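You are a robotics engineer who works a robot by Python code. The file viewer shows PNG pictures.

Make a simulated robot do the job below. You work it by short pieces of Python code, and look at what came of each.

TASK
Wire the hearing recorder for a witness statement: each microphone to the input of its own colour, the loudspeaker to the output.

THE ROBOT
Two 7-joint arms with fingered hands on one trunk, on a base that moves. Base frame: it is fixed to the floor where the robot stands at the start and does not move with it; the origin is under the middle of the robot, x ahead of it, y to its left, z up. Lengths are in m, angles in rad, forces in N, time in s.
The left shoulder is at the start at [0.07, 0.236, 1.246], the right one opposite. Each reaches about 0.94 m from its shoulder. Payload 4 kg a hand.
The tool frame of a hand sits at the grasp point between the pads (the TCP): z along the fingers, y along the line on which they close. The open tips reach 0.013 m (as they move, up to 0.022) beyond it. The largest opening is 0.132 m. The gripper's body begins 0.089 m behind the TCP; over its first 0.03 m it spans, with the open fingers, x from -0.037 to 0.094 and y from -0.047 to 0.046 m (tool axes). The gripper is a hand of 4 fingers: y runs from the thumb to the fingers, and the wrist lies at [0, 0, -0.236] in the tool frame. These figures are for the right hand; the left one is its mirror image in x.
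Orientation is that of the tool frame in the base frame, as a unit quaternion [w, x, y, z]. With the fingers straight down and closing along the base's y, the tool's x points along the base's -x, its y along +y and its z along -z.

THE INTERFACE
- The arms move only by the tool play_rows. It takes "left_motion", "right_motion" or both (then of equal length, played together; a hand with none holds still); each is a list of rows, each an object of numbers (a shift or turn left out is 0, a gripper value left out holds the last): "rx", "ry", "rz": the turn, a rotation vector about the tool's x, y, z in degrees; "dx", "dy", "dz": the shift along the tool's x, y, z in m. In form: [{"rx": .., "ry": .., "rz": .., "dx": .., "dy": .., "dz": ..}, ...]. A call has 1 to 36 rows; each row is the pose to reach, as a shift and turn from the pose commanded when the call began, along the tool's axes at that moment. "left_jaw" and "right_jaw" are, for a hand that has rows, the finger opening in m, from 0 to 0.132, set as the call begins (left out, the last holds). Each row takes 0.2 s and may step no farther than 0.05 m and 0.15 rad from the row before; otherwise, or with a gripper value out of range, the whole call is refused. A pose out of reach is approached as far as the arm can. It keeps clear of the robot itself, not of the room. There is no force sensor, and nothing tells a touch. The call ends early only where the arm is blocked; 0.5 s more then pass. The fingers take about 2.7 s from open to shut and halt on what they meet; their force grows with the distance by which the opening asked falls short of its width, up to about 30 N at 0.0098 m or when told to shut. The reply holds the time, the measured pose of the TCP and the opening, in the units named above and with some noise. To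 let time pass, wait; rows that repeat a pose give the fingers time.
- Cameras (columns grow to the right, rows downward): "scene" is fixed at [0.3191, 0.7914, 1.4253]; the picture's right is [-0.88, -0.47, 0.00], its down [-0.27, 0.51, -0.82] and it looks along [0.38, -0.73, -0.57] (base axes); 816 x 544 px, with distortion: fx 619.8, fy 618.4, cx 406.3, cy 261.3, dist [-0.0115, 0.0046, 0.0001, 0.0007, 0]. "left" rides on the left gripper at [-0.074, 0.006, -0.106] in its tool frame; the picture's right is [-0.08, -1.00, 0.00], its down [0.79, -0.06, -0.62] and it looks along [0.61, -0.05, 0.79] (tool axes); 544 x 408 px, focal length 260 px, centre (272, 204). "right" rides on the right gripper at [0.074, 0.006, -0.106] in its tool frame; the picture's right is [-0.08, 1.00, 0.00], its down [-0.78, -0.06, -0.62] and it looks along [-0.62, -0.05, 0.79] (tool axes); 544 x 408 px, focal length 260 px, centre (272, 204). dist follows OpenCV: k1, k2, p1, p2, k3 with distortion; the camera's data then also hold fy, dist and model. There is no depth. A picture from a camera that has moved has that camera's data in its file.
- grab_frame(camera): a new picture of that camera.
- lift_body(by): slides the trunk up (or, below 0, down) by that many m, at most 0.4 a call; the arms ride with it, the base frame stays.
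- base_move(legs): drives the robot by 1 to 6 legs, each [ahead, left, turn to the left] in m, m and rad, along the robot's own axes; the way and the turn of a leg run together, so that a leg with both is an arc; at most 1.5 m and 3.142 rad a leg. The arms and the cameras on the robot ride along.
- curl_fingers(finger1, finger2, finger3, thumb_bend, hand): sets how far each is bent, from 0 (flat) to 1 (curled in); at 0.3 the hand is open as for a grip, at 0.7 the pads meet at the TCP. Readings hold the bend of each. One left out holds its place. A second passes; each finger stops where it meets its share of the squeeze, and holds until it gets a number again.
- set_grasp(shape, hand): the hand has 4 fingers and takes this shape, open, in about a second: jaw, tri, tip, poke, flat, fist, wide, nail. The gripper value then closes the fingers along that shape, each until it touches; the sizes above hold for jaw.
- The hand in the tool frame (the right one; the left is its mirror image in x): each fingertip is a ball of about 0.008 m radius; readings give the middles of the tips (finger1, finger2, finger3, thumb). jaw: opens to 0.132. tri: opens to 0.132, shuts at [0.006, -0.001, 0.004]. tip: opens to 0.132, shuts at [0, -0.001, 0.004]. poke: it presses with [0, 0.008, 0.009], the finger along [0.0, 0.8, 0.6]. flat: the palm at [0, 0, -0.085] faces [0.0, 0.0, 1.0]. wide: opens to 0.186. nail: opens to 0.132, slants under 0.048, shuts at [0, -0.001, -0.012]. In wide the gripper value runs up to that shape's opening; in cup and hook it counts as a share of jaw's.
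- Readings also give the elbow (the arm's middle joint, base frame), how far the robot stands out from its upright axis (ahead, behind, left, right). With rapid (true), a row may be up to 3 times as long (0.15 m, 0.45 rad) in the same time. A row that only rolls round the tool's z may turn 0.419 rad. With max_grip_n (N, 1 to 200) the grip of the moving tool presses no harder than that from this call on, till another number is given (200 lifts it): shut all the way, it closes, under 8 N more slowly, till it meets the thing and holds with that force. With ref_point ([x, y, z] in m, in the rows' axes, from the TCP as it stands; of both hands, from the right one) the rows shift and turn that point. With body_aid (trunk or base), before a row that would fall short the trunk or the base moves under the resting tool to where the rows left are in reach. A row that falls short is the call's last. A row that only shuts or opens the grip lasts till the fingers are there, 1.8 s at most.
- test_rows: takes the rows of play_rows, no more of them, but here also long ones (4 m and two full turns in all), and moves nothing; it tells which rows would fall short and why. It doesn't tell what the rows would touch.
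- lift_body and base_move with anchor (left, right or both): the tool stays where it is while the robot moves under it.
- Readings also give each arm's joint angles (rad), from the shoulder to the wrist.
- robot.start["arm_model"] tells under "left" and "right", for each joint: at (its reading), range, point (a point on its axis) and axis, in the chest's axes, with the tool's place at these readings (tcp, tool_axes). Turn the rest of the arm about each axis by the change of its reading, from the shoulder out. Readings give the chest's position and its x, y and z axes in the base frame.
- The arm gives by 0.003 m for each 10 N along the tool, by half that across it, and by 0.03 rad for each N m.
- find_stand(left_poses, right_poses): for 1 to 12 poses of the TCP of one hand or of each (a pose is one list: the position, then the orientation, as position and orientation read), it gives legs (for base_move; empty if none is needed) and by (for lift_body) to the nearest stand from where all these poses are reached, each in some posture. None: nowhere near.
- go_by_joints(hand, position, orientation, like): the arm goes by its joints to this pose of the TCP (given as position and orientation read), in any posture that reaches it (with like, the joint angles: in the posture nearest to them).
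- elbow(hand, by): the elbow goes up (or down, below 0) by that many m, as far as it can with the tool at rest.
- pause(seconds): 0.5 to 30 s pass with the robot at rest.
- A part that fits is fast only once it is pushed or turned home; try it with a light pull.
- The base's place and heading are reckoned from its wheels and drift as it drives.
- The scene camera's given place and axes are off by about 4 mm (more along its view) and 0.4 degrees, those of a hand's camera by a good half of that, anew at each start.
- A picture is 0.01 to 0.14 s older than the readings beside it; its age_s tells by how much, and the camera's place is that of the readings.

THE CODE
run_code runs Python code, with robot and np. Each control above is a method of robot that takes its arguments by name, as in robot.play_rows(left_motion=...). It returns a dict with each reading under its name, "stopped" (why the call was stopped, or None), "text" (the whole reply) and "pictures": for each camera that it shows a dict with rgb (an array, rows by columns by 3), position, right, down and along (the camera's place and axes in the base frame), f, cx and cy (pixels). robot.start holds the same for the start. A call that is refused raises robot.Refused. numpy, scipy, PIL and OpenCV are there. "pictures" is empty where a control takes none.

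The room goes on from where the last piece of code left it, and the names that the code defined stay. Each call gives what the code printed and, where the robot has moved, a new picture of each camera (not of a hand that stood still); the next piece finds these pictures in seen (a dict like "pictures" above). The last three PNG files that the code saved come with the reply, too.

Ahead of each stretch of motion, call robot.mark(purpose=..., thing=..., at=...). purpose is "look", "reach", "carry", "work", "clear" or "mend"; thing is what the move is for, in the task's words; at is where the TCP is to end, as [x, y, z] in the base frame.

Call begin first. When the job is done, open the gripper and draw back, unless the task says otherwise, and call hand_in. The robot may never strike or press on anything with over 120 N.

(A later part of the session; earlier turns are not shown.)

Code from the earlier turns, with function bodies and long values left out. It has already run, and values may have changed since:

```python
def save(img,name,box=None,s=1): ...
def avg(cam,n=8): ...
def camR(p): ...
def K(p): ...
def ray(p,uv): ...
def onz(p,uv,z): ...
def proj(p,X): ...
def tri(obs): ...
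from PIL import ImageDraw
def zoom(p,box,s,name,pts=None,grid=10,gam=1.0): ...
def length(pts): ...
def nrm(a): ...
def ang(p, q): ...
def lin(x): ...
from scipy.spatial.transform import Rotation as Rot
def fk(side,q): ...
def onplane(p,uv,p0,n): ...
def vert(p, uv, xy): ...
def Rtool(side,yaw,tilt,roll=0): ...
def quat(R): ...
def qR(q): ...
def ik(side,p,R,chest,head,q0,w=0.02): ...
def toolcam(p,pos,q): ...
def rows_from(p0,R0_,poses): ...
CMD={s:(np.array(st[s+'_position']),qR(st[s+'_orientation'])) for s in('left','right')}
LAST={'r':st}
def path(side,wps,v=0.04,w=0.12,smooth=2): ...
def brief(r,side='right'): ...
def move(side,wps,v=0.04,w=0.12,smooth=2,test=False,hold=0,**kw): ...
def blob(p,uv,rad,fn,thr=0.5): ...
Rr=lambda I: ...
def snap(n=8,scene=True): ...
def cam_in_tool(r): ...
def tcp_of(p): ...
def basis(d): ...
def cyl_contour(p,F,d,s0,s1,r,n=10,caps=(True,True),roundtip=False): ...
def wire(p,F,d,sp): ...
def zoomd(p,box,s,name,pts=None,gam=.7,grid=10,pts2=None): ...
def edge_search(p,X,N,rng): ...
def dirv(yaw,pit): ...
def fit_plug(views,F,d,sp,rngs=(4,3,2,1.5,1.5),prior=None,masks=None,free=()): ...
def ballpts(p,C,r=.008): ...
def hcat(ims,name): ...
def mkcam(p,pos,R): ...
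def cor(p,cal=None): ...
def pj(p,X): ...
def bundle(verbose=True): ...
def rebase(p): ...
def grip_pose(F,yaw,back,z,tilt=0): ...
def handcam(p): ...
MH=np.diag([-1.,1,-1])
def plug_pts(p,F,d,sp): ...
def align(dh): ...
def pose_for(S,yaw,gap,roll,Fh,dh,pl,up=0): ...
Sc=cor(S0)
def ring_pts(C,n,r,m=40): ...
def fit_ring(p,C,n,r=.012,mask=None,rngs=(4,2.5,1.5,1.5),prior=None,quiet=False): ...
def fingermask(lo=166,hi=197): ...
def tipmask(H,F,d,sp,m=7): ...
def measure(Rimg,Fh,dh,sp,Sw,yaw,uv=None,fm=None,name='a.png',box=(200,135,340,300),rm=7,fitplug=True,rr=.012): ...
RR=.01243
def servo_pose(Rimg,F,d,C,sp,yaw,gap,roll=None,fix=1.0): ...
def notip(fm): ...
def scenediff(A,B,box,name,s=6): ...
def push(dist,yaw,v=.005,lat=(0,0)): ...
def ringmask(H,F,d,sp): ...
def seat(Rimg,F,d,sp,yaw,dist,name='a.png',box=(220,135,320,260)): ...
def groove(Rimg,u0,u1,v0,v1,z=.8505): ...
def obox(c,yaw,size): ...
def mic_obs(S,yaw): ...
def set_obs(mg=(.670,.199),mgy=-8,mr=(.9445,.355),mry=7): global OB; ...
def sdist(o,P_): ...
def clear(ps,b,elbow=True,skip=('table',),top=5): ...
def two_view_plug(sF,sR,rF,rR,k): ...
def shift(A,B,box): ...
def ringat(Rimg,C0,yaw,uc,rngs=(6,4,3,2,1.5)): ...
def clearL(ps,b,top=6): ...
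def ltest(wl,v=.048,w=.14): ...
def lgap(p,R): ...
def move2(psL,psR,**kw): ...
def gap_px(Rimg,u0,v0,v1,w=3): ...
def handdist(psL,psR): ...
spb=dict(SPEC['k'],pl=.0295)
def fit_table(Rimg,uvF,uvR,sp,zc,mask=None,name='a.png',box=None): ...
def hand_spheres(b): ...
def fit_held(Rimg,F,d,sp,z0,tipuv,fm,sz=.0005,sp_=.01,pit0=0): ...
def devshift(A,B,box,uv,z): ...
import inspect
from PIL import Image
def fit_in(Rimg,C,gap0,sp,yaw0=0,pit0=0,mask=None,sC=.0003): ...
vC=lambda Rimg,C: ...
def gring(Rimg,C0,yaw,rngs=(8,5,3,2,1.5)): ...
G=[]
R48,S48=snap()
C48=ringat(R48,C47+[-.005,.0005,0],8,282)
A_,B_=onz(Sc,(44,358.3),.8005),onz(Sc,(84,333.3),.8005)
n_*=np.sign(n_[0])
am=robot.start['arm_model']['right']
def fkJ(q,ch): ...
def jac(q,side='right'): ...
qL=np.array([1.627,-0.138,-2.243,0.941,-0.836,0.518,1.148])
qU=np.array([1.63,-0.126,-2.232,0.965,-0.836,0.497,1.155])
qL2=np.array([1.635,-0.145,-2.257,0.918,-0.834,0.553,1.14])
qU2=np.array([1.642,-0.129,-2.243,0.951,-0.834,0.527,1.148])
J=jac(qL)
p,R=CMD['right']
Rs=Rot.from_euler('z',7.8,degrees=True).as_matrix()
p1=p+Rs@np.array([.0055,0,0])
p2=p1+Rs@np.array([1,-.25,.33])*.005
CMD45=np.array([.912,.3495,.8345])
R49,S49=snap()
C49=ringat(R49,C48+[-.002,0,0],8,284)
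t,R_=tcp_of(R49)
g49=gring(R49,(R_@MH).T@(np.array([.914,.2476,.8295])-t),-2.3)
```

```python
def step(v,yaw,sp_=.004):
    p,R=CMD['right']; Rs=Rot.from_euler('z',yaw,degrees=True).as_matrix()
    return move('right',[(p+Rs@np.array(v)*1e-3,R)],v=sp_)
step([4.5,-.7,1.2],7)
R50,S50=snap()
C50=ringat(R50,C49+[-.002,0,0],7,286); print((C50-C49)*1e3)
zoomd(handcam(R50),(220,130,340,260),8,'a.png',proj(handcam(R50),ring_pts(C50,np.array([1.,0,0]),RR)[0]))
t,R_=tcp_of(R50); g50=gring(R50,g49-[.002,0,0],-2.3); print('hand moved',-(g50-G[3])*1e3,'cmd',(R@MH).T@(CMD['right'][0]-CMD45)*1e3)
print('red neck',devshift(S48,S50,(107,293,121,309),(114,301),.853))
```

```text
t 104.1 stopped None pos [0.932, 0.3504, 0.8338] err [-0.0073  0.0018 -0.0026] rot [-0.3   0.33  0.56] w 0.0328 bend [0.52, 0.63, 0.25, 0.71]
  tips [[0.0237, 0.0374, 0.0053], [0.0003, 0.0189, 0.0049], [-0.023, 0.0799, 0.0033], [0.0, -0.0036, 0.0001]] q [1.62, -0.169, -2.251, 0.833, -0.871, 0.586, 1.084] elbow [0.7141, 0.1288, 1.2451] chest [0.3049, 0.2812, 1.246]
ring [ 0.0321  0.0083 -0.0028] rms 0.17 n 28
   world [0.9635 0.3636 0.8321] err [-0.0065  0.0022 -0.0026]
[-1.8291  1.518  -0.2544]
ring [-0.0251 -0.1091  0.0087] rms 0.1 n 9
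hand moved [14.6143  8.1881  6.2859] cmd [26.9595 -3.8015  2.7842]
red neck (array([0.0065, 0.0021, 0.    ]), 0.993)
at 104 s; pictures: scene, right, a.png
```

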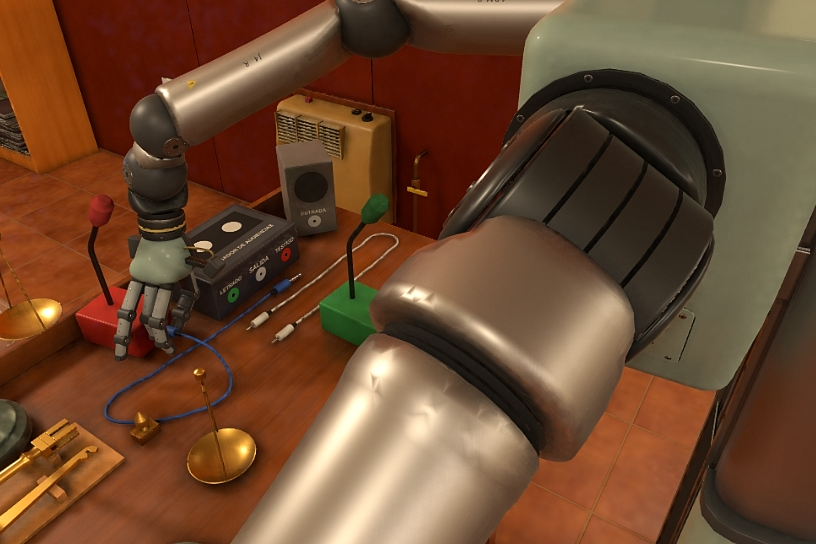

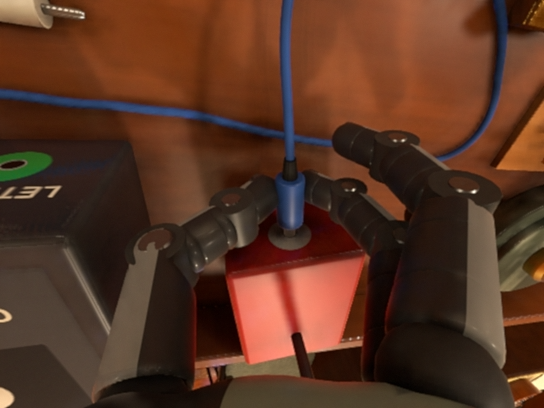

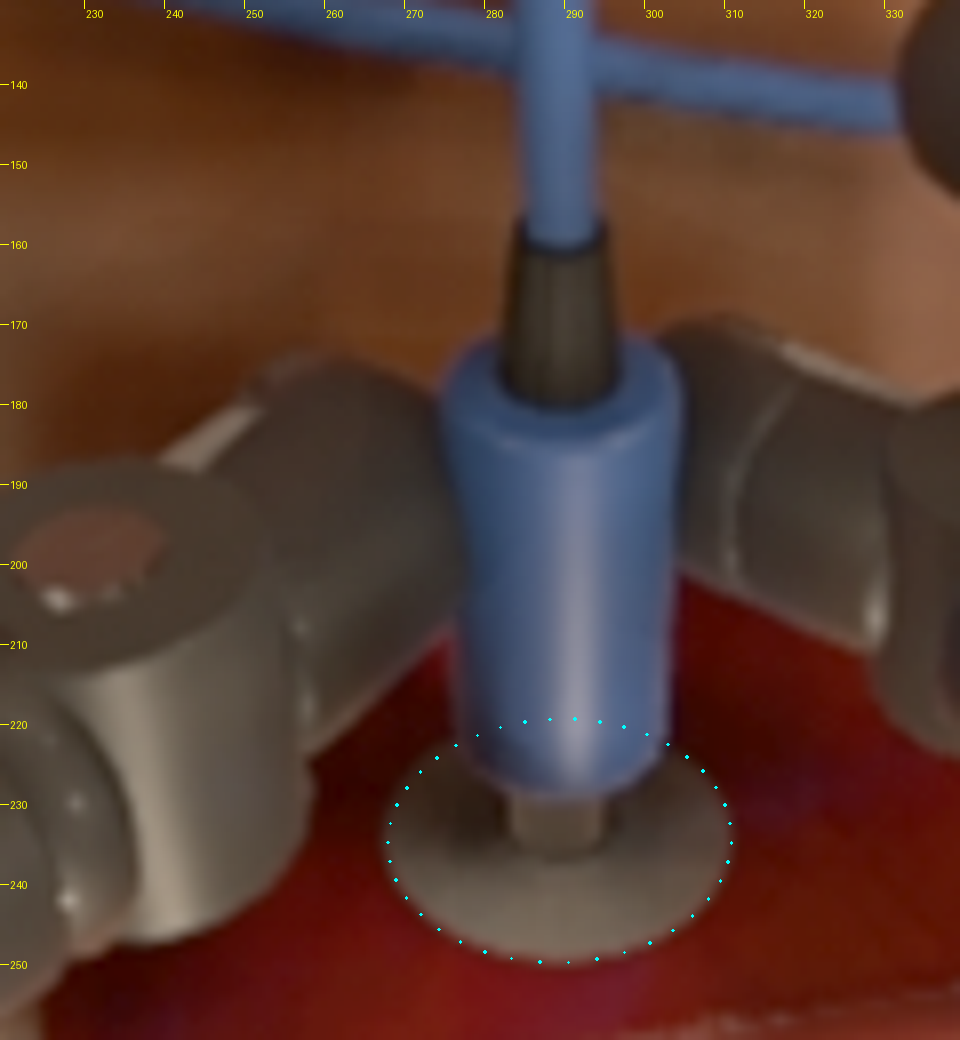

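```python
p,R=CMD['right']; Rw=R@MH
p1=p+Rw@np.array([-.0056,.0028,-.0036]); tgt=p1+Rw@np.array([-.0115,.003,0])
robot.mark(purpose='mend',thing='blue plug in the red microphone',at=list(map(float,tgt)))
move('right',[(p1,R)],v=.007)
r=robot.curl_fingers(finger2=.60,thumb_bend=.665,hand='right'); LAST['r']=r; brief(r)
move('right',[(tgt,R)],v=.008)
R51,S51=snap()
C51=ringat(R51,np.array([.0435,.0053,-.003]),5.5,283)
zoomd(handcam(R51),(220,140,340,270),8,'a.png',proj(handcam(R51),ring_pts(C51,np.array([1.,0,0]),RR)[0]))
print('red neck',devshift(S48,S51,(107,293,121,309),(114,301),.853))
```

```text
t 104.9 stopped None pos [0.9322, 0.351, 0.8325] err [-0.0011 -0.0003 -0.0009] rot [-0.18  0.03  0.17] w 0.0325 bend [0.52, 0.63, 0.25, 0.71]
  tips [[0.0237, 0.0374, 0.0053], [0.0003, 0.0189, 0.0049], [-0.023, 0.0799, 0.0033], [0.0003, -0.0038, -0.0007]] q [1.618, -0.162, -2.241, 0.852, -0.871, 0.562, 1.093] elbow [0.7158, 0.1253, 1.2438] chest [0.3054, 0.2814, 1.2467]
t 106.7 stopped None pos [0.933, 0.3496, 0.8331] err [-0.0003 -0.0017 -0.0003] rot [-0.29 -0.08  0.05] w 0.0412 bend [0.52, 0.6, 0.25, 0.68]
  tips [[0.0237, 0.0374, 0.0053], [0.0002, 0.0248, 0.005], [-0.023, 0.0799, 0.0033], [0.0003, -0.013, 0.0036]] q [1.621, -0.157, -2.236, 0.859, -0.871, 0.555, 1.096] elbow [0.7135, 0.1227, 1.2455] chest [0.3058, 0.2815, 1.2467]
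t 107.6 stopped None pos [0.9226, 0.3508, 0.8344] err [ 0.0011 -0.002   0.0004] rot [-0.29 -0.08  0.05] w 0.0412 bend [0.52, 0.6, 0.25, 0.68]
  tips [[0.0237, 0.0374, 0.0053], [0.0002, 0.0248, 0.005], [-0.023, 0.0799, 0.0033], [0.0003, -0.013, 0.0036]] q [1.635, -0.126, -2.204, 0.937, -0.88, 0.506, 1.119] elbow [0.7166, 0.1114, 1.2516] chest [0.3058, 0.2814, 1.2467]
ring [0.0396 0.005  0.0029] rms 0.21 n 10
   world [0.961  0.3608 0.8375] err [ 0.0007 -0.0012 -0.0002]
red neck (array([0.0044, 0.0023, 0.    ]), 0.993)
at 108 s; pictures: scene, right, a.png
```

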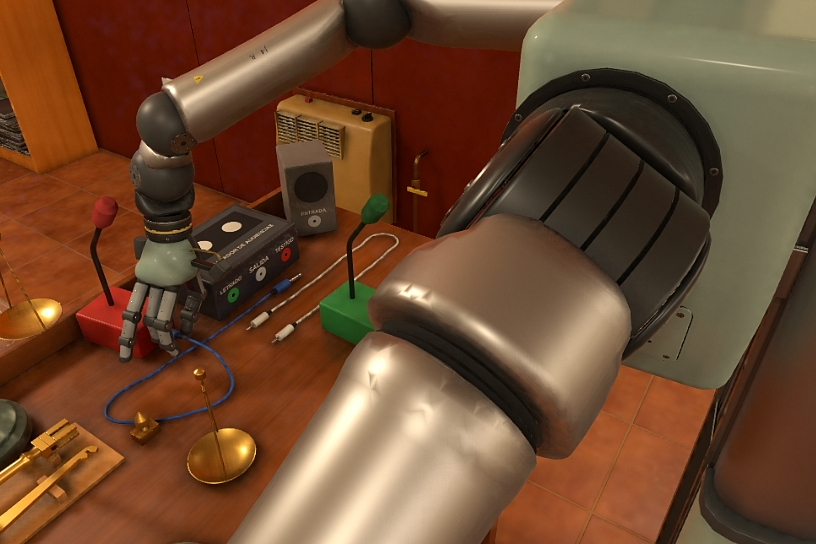

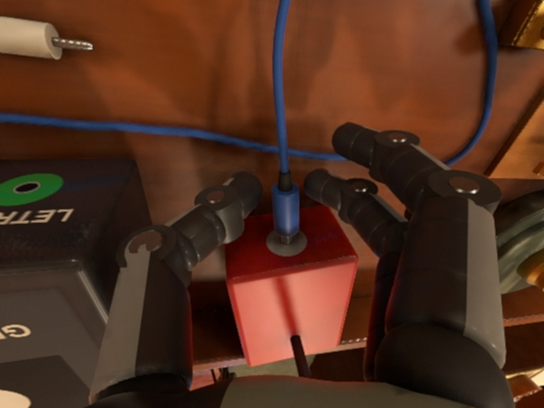

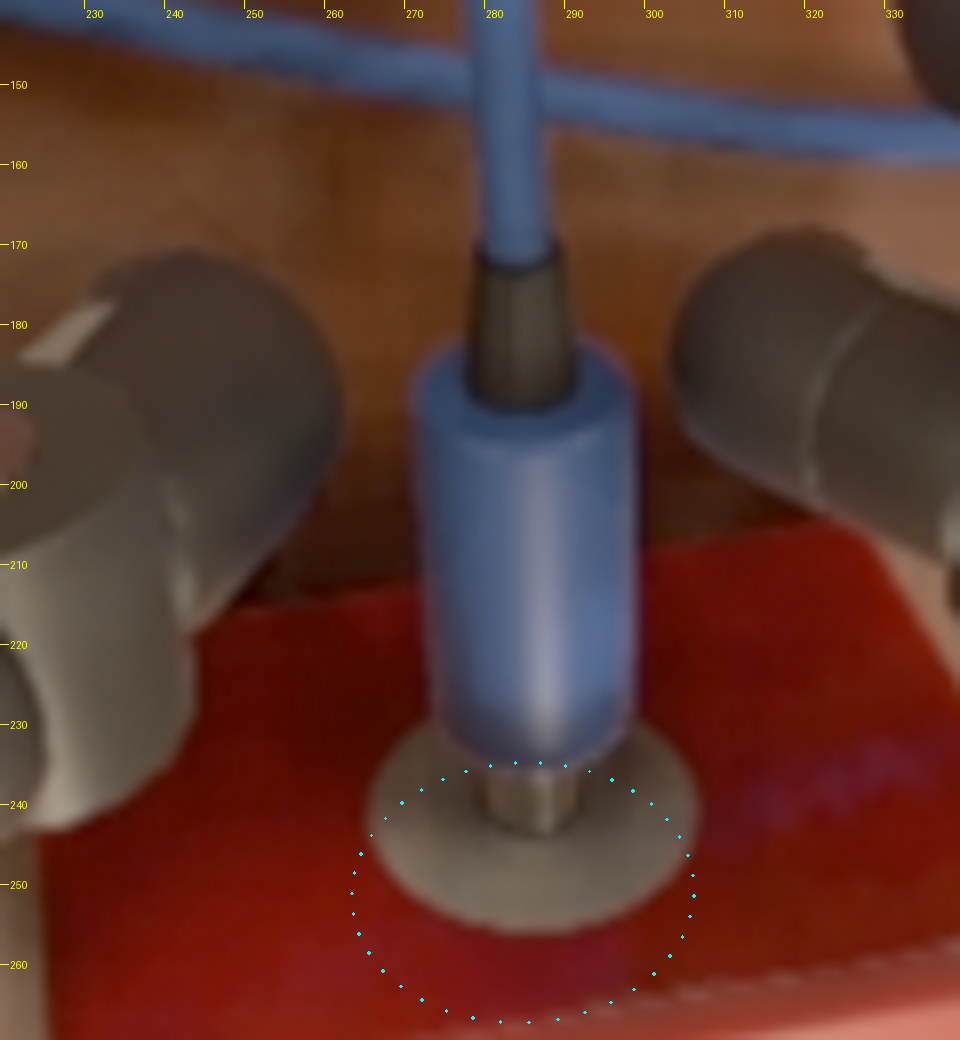

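```python
def ringpx(Rimg,uv,yaw,dist=.155):
    H=handcam(Rimg); o,dd=ray(H,uv); return ringat(Rimg,o+dd*dist,yaw,uv[0])
C51=ringpx(R51,(286,241),5.5)
H=handcam(R51)
zoomd(H,(220,140,340,270),8,'a.png',np.r_[proj(H,ring_pts(C51,np.array([1.,0,0]),RR)[0]),wire(H,C51-[.0103,0,0],np.array([1.,0,0]),spb)])
```

```text
ring [ 0.0398  0.0061 -0.0051] rms 0.05 n 29
   world [0.9609 0.3634 0.8299] err [ 0.0007 -0.0012 -0.0002]
at 108 s; pictures: a.png
```

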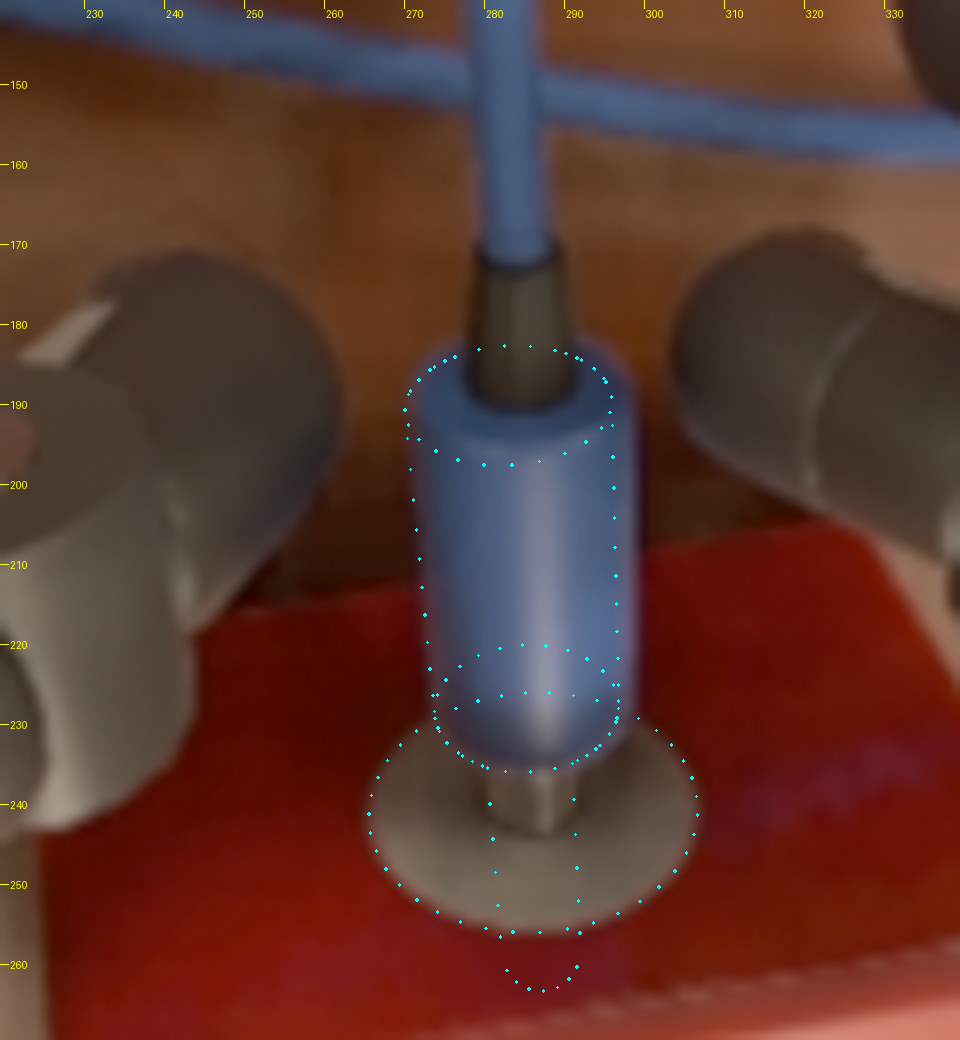

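```python
import re
names=sorted([k for k in globals() if re.fullmatch(r'R\d+[a-z]?',k) and isinstance(globals()[k],dict)],key=lambda k:int(re.findall(r'\d+',k)[0]))
ims=[]
for k in names:
    g=globals()[k]; t,R=tcp_of(g)
    im=Image.fromarray(g['rgb']).crop((220,140,340,280)).resize((180,210),Image.BICUBIC); ImageDraw.Draw(im).text((3,3),k+' %.3f %.3f %.3f'%tuple(t),fill=(255,255,0)); ims.append(im)
W=Image.new('RGB',(180*10,210*((len(ims)+9)//10)))
for i,im in enumerate(ims): W.paste(im,((i%10)*180,(i//10)*210))
W.save('a.png'); print(len(ims))
```

```text
52
at 108 s; pictures: a.png
```

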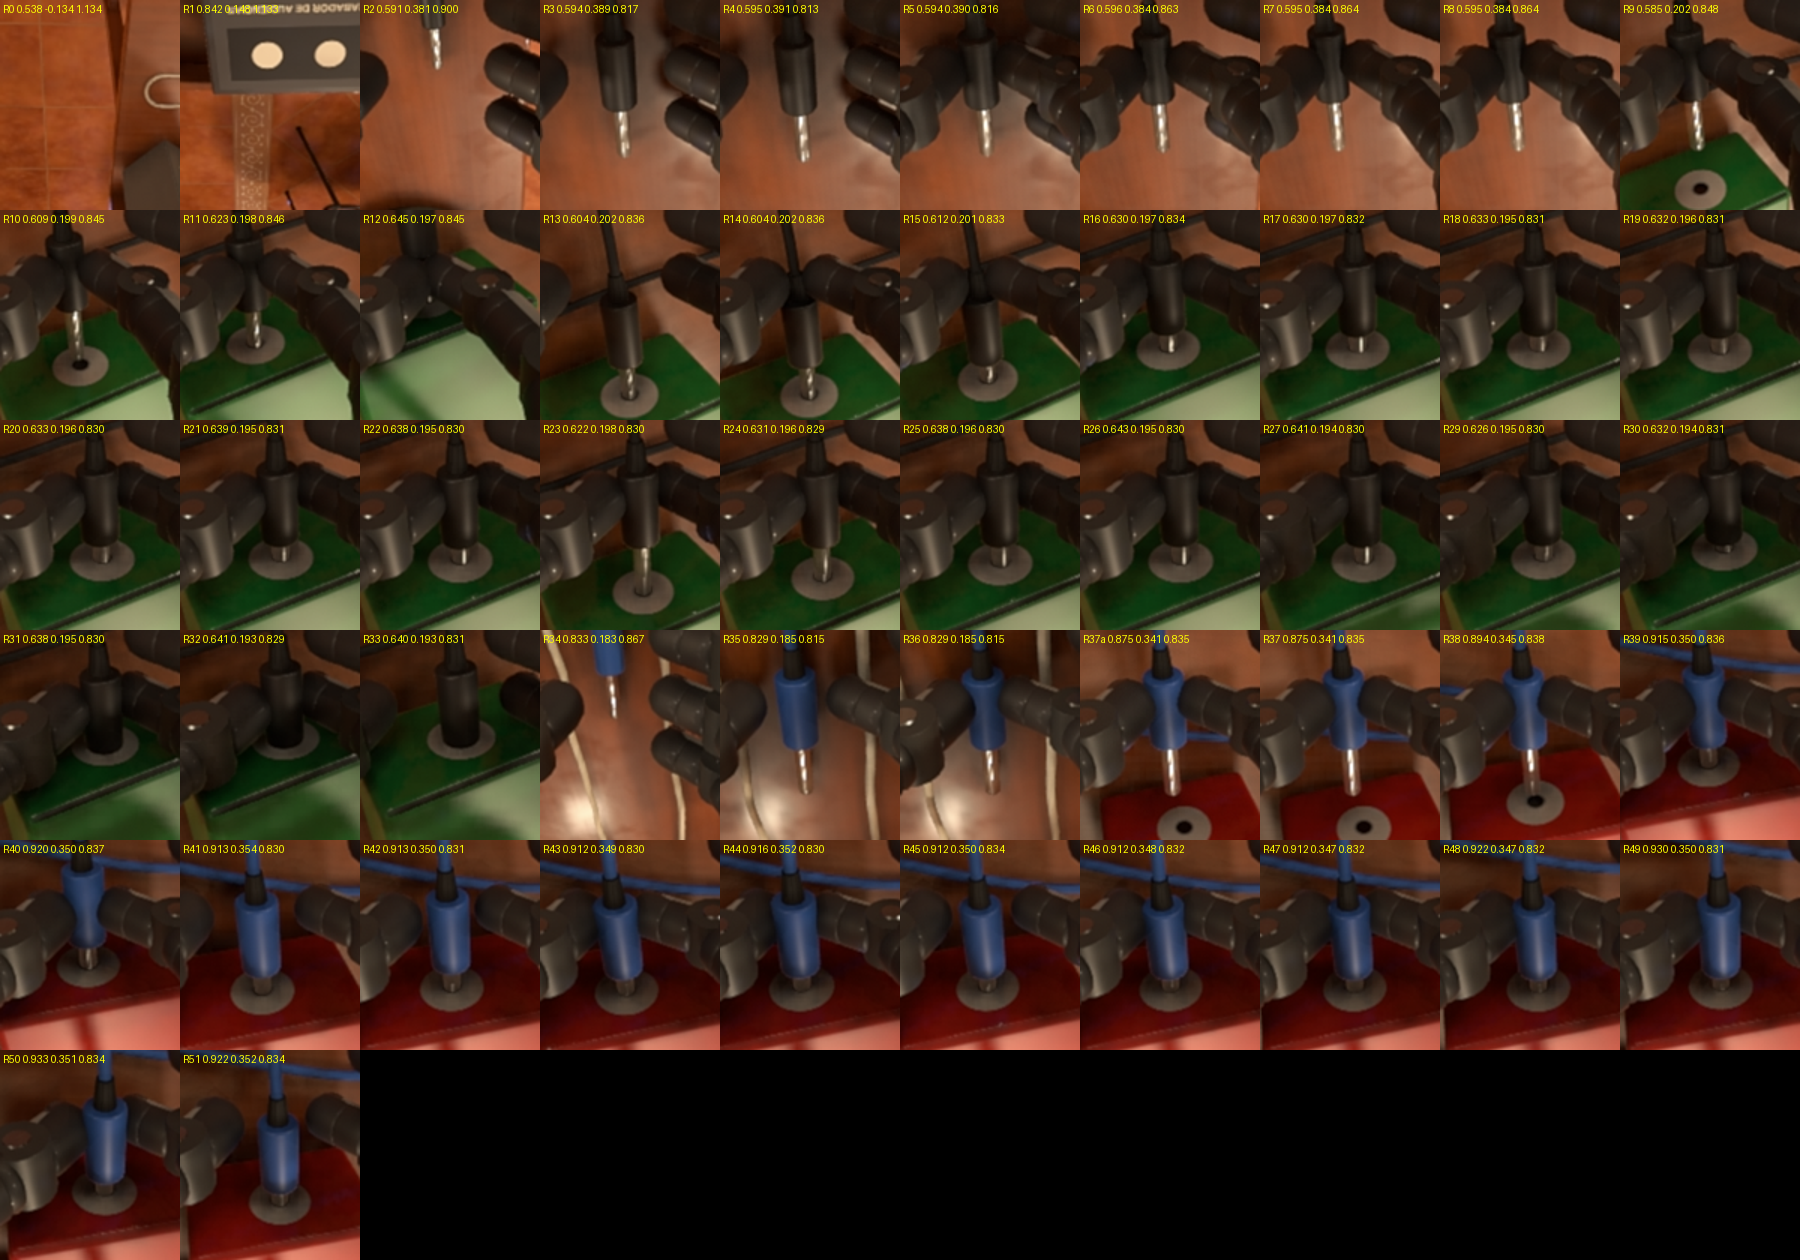

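```python
p,R=CMD['right']; Rw=R@MH
move('right',[(p+Rw@np.array([-.0037,.002,-.0025]),R)],v=.005)
R52,S52=snap()
C52=ringat(R52,C51+[.0037,-.002,.0025],5.5,282); CMD52=CMD['right'][0].copy()
r=robot.curl_fingers(finger2=.82,thumb_bend=.82,hand='right'); LAST['r']=r; brief(r)
R53,S53=snap()
C53=ringat(R53,C52,5.5,282); print((C53-C52)*1e3)
zoomd(handcam(R53),(220,140,340,270),8,'a.png',proj(handcam(R53),ring_pts(C53,np.array([1.,0,0]),RR)[0]))
print(shift(R52,R53,(25,25,100,60)))
```

```text
t 108.1 stopped None pos [0.9186, 0.3526, 0.8312] err [ 0.0011 -0.0022 -0.0008] rot [-0.29 -0.08  0.05] w 0.0412 bend [0.52, 0.6, 0.25, 0.68]
  tips [[0.0237, 0.0374, 0.0053], [0.0002, 0.0248, 0.005], [-0.023, 0.0799, 0.0033], [0.0003, -0.013, 0.0036]] q [1.63, -0.126, -2.199, 0.948, -0.878, 0.494, 1.124] elbow [0.7156, 0.1128, 1.2478] chest [0.3058, 0.2815, 1.2467]
ring [ 0.0428  0.0044 -0.0012] rms 0.06 n 29
   world [0.9601 0.3628 0.8307] err [ 0.0007 -0.0016 -0.0008]
t 109.4 stopped None pos [0.9173, 0.3534, 0.8302] err [-0.0002 -0.0014 -0.0018] rot [-0.4  -0.09  0.05] w 0.0224 bend [0.52, 0.65, 0.25, 0.86]
  tips [[0.0237, 0.0374, 0.0053], [-0.0001, 0.017, 0.004], [-0.023, 0.0799, 0.0033], [0.0007, 0.0127, -0.011]] q [1.63, -0.127, -2.201, 0.948, -0.878, 0.492, 1.126] elbow [0.7124, 0.1155, 1.2506] chest [0.3042, 0.2803, 1.2468]
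ring [0.0254 0.0043 0.0151] rms 0.22 n 15
   world [0.9433 0.3579 0.8444] err [ 0.0007 -0.0014 -0.003 ]
[-17.3562  -0.1025  16.2148]
(array([-2.75 ,  3.875]), 0.987)
at 110 s; pictures: scene, right, a.png
```

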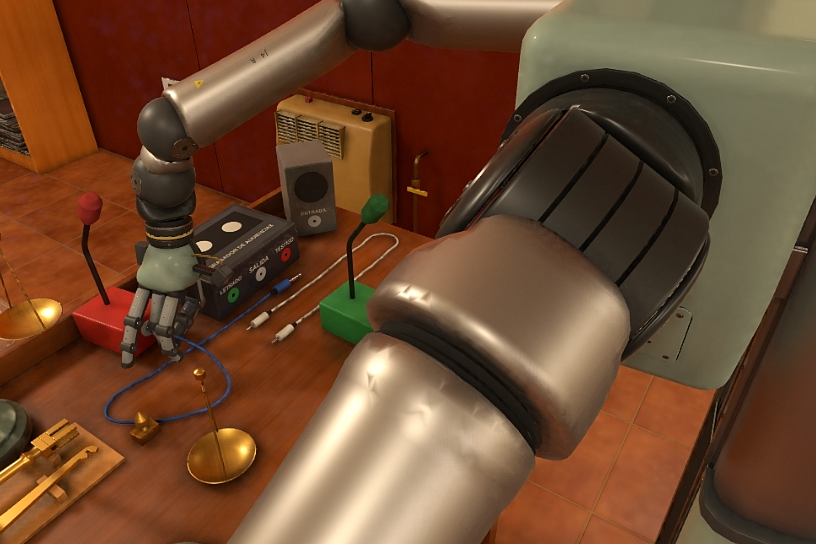

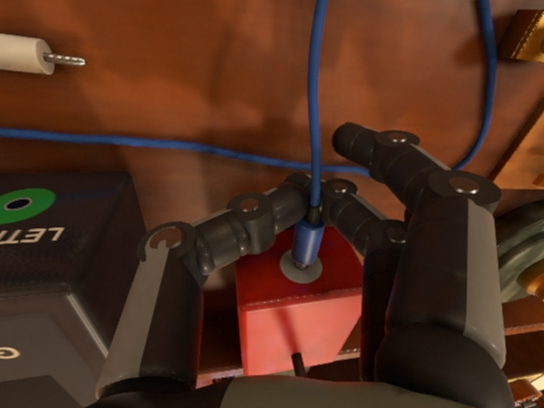

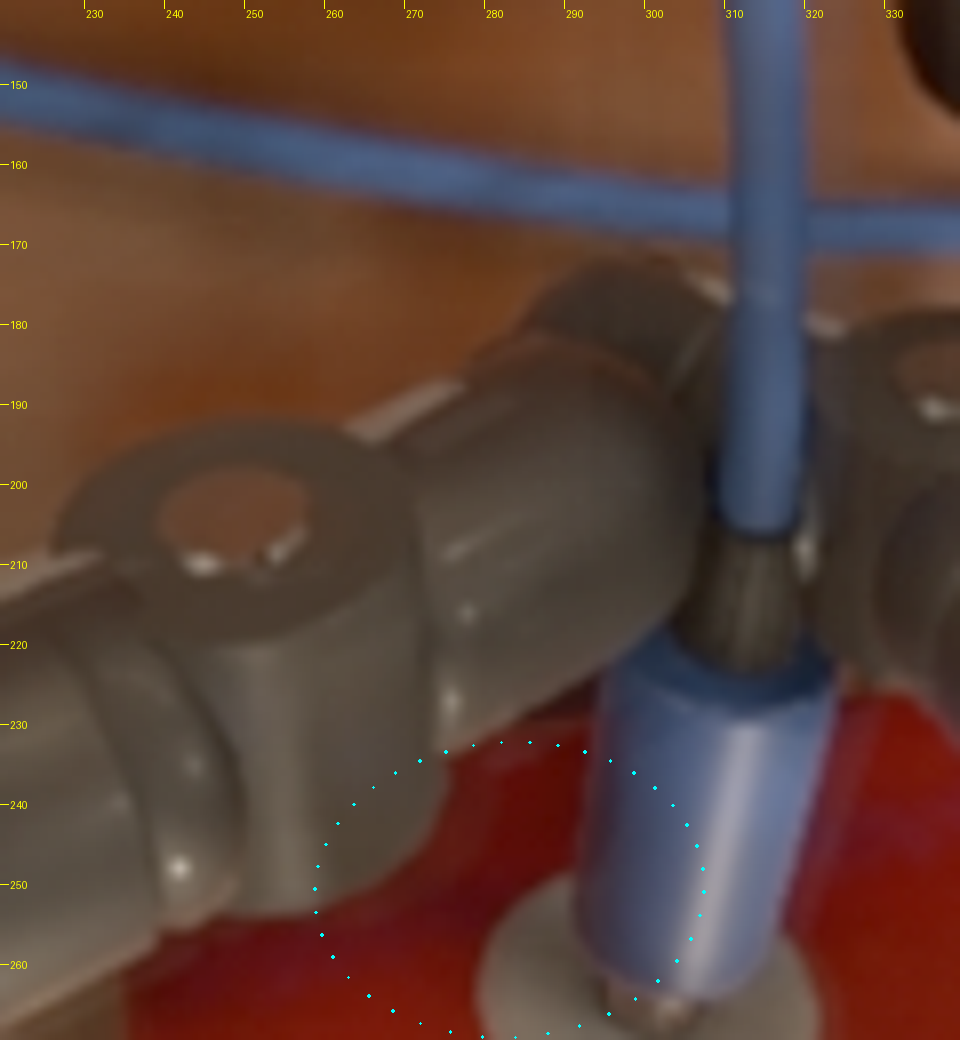

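```python
H=handcam(R53); t,R=tcp_of(R53); Rw=R@MH
zoom(R53,(200,170,400,390),5,'a.png',gam=.7); zoom(S53,(50,180,220,390),5,'b.png',gam=.7)
best=[]
for yw in(-6,-3,0,3):
  for pt in(-4,-7,-10):
    n=Rw.T@dirv(np.radians(yw),np.radians(pt)); o,dd=ray(H,(300.5,266)); 
    C,e=fit_ring(H,o+dd*.15,n,r=RR,mask=lambda e:(e[:,1]>267)|((np.abs(e[:,0]-301)>17)&(e[:,1]>252)),rngs=(5,3,2,1.5)); print(yw,pt,t+Rw@C)
```

```text
ring [0.0467 0.0135 0.0083] rms 0.39 n 28
-6 -4 [0.9632 0.3707 0.8394]
ring [0.045  0.0135 0.0092] rms 0.36 n 28
-6 -7 [0.9614 0.3704 0.8402]
ring [0.0437 0.0134 0.0097] rms 0.31 n 26
-6 -10 [0.9602 0.3701 0.8407]
ring [0.0468 0.0136 0.0082] rms 0.22 n 28
-3 -4 [0.9632 0.3709 0.8392]
ring [0.0463 0.0136 0.0082] rms 0.22 n 28
-3 -7 [0.9627 0.3709 0.8393]
ring [0.0457 0.0136 0.0083] rms 0.24 n 26
-3 -10 [0.9622 0.3708 0.8393]
ring [0.0472 0.0137 0.0078] rms 0.07 n 28
0 -4 [0.9636 0.3711 0.8389]
ring [0.0475 0.0138 0.0072] rms 0.1 n 27
0 -7 [0.9639 0.3713 0.8383]
ring [0.0474 0.0138 0.007 ] rms 0.18 n 27
0 -10 [0.9638 0.3714 0.8382]
ring [0.0478 0.0138 0.0072] rms 0.12 n 27
3 -4 [0.9641 0.3714 0.8384]
ring [0.0479 0.0138 0.0068] rms 0.14 n 27
3 -7 [0.9643 0.3715 0.838 ]
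ring [0.0482 0.0139 0.0064] rms 0.18 n 27
3 -10 [0.9645 0.3716 0.8376]
at 110 s; pictures: a.png, b.png
```

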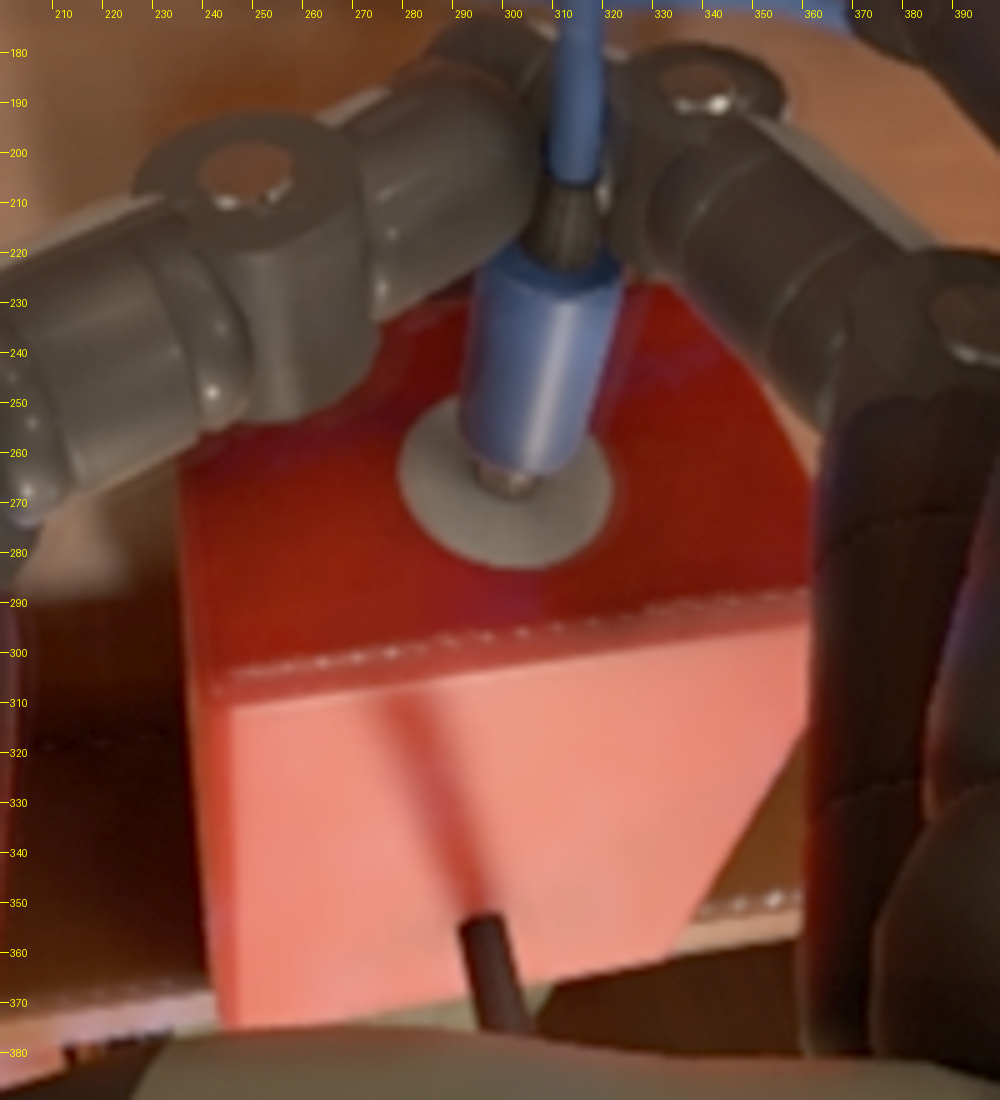

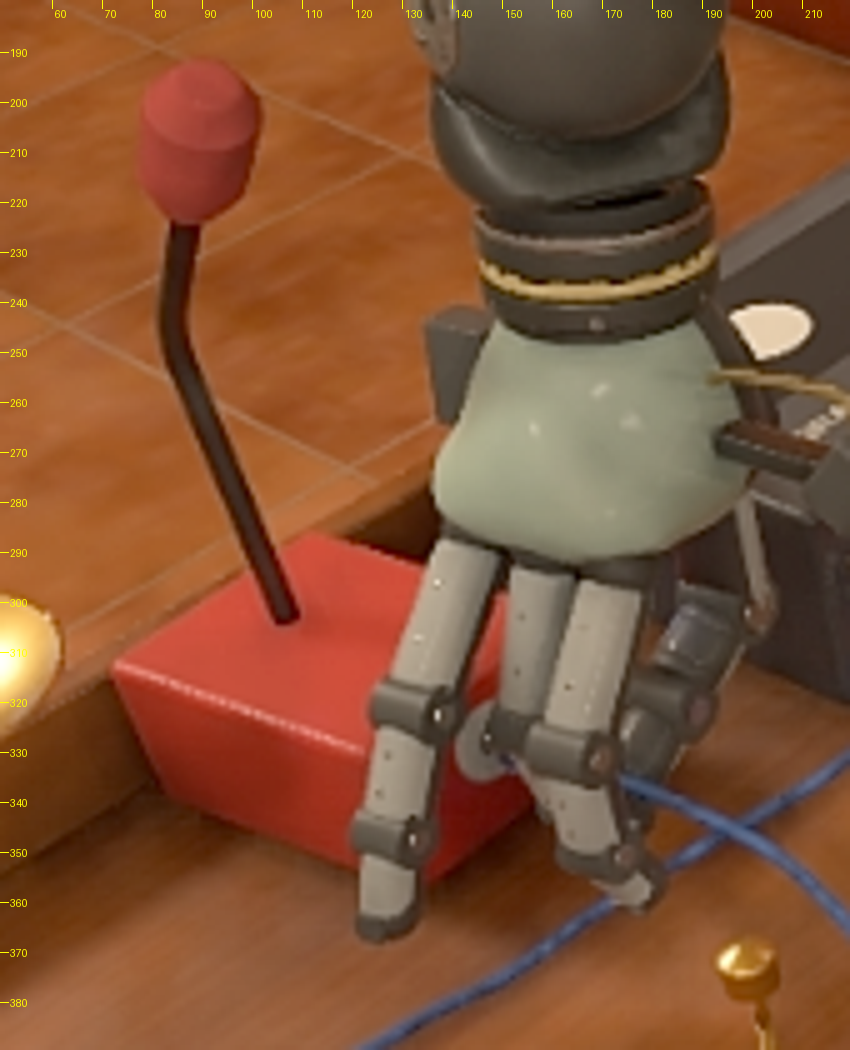

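```python
p,R=CMD['right']
robot.mark(purpose='mend',thing='red microphone, set down flat',at=list(map(float,p+[0,0,-.006])))
move('right',[(p+[0,0,-.006],R)],v=.004)
r=robot.curl_fingers(finger2=.52,thumb_bend=.67,hand='right'); LAST['r']=r; brief(r)
R54,S54=snap()
zoom(R54,(200,140,400,390),4,'a.png',gam=.7); zoom(S54,(50,180,220,390),5,'b.png',gam=.7)
```

```text
t 110.7 stopped None pos [0.9166, 0.3531, 0.8233] err [-0.0009 -0.0017 -0.0027] rot [-0.4   0.01  0.29] w 0.0248 bend [0.52, 0.67, 0.25, 0.79]
  tips [[0.0237, 0.0374, 0.0053], [0.0005, 0.0141, 0.0041], [-0.023, 0.0799, 0.0033], [-0.0006, 0.0073, -0.0096]] q [1.618, -0.129, -2.203, 0.942, -0.873, 0.487, 1.122] elbow [0.7167, 0.1163, 1.2443] chest [0.3038, 0.2804, 1.2468]
t 111.9 stopped None pos [0.9182, 0.3527, 0.8238] err [ 0.0007 -0.0021 -0.0022] rot [-0.28 -0.18 -0.08] w 0.0416 bend [0.52, 0.52, 0.25, 0.67]
  tips [[0.0237, 0.0374, 0.0053], [0.0004, 0.0382, 0.005], [-0.023, 0.0799, 0.0033], [0.0004, -0.0136, 0.0031]] q [1.616, -0.129, -2.203, 0.937, -0.873, 0.489, 1.121] elbow [0.7167, 0.1163, 1.2443] chest [0.3041, 0.2803, 1.2468]
at 112 s; pictures: scene, right, a.png, b.png
```

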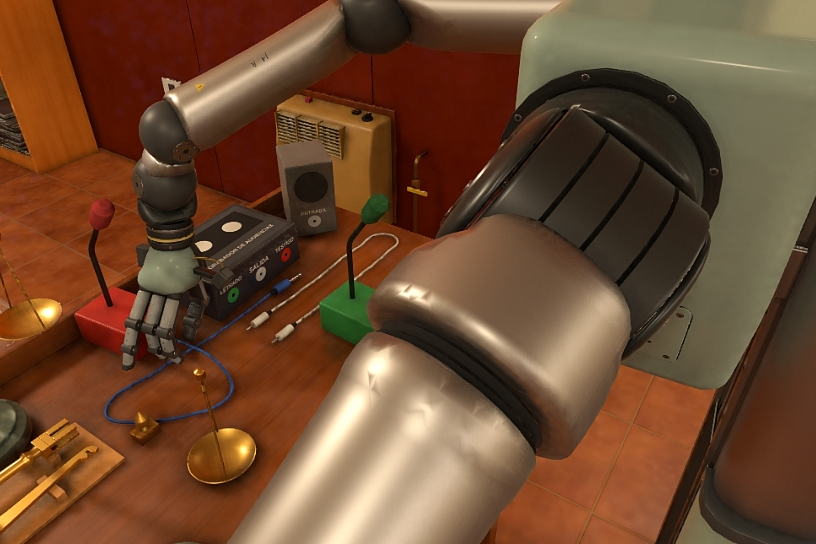

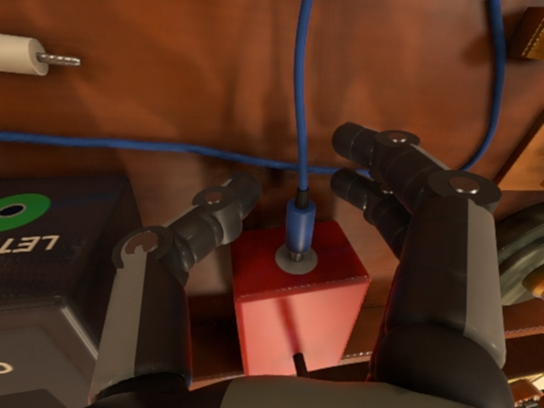

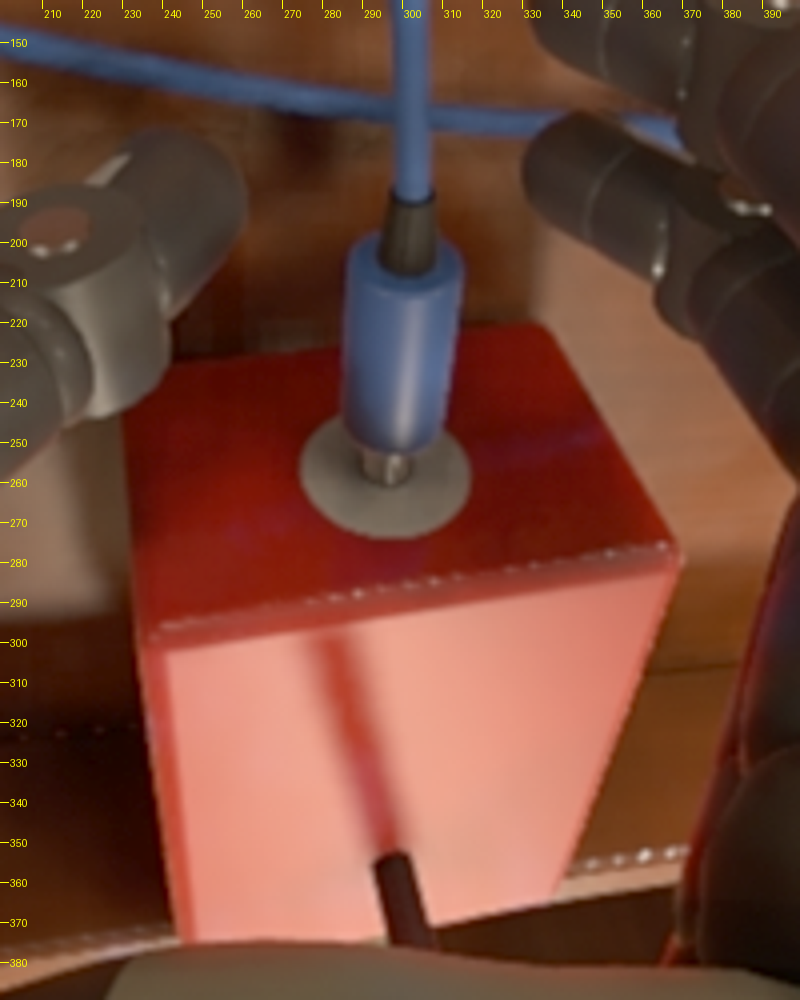

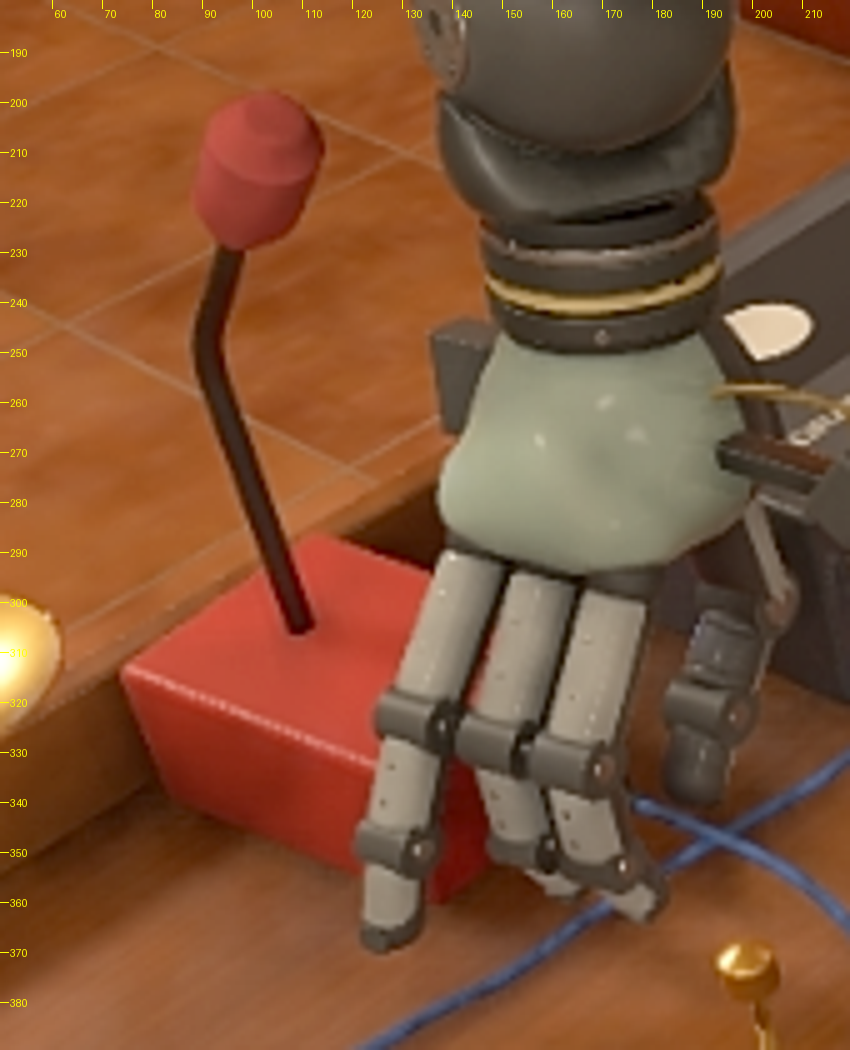

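```python
C54=ringpx(R54,(296,257.5),2)
Hc=cor(R54); t,R=tcp_of(R54)
a_,b_=onz(Hc,(243,230),.8005),onz(Hc,(334,220.3),.8005); print('front bottom',a_,b_,np.degrees(np.arctan2(*(b_-a_)[[1,0]]))-90)
a_,b_=onz(Hc,(240,302.3),.852),onz(Hc,(368,280.5),.852); print('front top',a_,b_,np.degrees(np.arctan2(*(b_-a_)[[1,0]]))-90)
a_,b_=onz(Sc,(74,314.3),.852),onz(Sc,(124,332.3),.852); print('left top',a_,b_,np.degrees(np.arctan2(*(a_-b_)[[1,0]])))
a_,b_=onz(Sc,(83.5,316),.852),onz(Sc,(144.5,334),.852); print('left top start',a_,b_,np.degrees(np.arctan2(*(a_-b_)[[1,0]])))
P=onz(Sc,(113,286.3),.852); print('back right',P,(A_-P)@n_)
H=handcam(R54)
for yw in(-5,):
    d=dirv(np.radians(yw),0)
    zoomd(H,(250,170,350,290),8,'a.png',np.r_[proj(H,ring_pts(C54,d,RR)[0]),wire(H,C54-d*.0103,d,spb)])
```

```text
ring [0.0441 0.0112 0.0045] rms 0.04 n 30
   world [0.9609 0.3689 0.8303] err [ 0.0008 -0.0015 -0.0021]
front bottom [0.9631 0.3408 0.8005] [0.9619 0.4048 0.8005] 1.044833501259859
front top [0.9652 0.3341 0.852 ] [0.9617 0.4041 0.852 ] 2.827347981163811
left top [1.0624 0.4073 0.852 ] [0.9682 0.4015 0.852 ] 3.519530640615576
left top start [1.0471 0.4036 0.852 ] [0.9405 0.3909 0.852 ] 6.770358002502741
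back right [1.0665 0.3346 0.852 ] 0.006300259199848248
at 112 s; pictures: a.png
```

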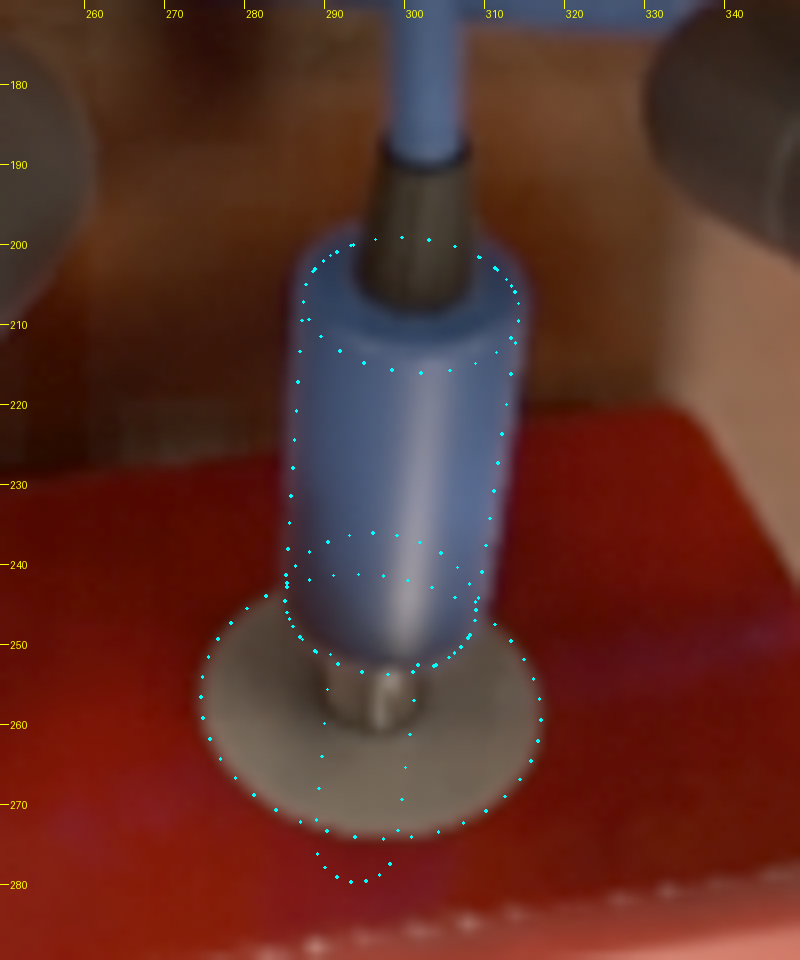

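```python
def pose_ring(Rimg,C,Cdes,yaw,roll,tilt=0):
    t,R=tcp_of(Rimg); p,Rc=CMD['right']; Sw=p+(Rc@MH)@C
    Rn=Rtool('right',yaw,tilt,roll); return Sw-(Rn@MH)@np.array(Cdes),Rn
p,R=CMD['right']; print(np.degrees(Rot.from_matrix(R@Rtool('right',7,0,11).T).as_rotvec()))
pt,Rt=pose_ring(R54,C54,(.043,-.0008,-.0048),2.3,11); print(pt,pt-p)
robot.mark(purpose='mend',thing='blue plug in the red microphone',at=list(map(float,pt)))
move('right',[(pt,Rt)],v=.008)
R55,S55=snap()
C55=ringat(R55,np.array([.043,-.0008,-.0048]),2.3,273); CMD55=CMD['right'][0].copy()
H=handcam(R55); d=np.array([1.,0,0])
zoomd(H,(220,140,340,270),8,'a.png',np.r_[proj(H,ring_pts(C55,d,RR)[0]),wire(H,C55-d*.0103,d,spb)])
```

```text
[-0.0378  0.3022  0.0007]
[0.9172 0.3684 0.8372] [-0.0004  0.0136  0.0112]
t 113.0 stopped None pos [0.9173, 0.3663, 0.8364] err [ 0.0001 -0.0021 -0.0008] rot [-0.32  0.02 -0.22] w 0.0423 bend [0.52, 0.52, 0.25, 0.67]
  tips [[0.0237, 0.0374, 0.0053], [0.0004, 0.0382, 0.005], [-0.023, 0.0799, 0.0033], [-0.0008, -0.0154, 0.0039]] q [1.627, -0.141, -2.161, 0.939, -0.909, 0.457, 1.204] elbow [0.7131, 0.1225, 1.249] chest [0.304, 0.2803, 1.2468]
ring [ 0.0433 -0.0008 -0.0057] rms 0.06 n 29
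   world [0.9607 0.3685 0.8296] err [ 0.0002 -0.0018 -0.0017]
at 113 s; pictures: scene, right, a.png
```

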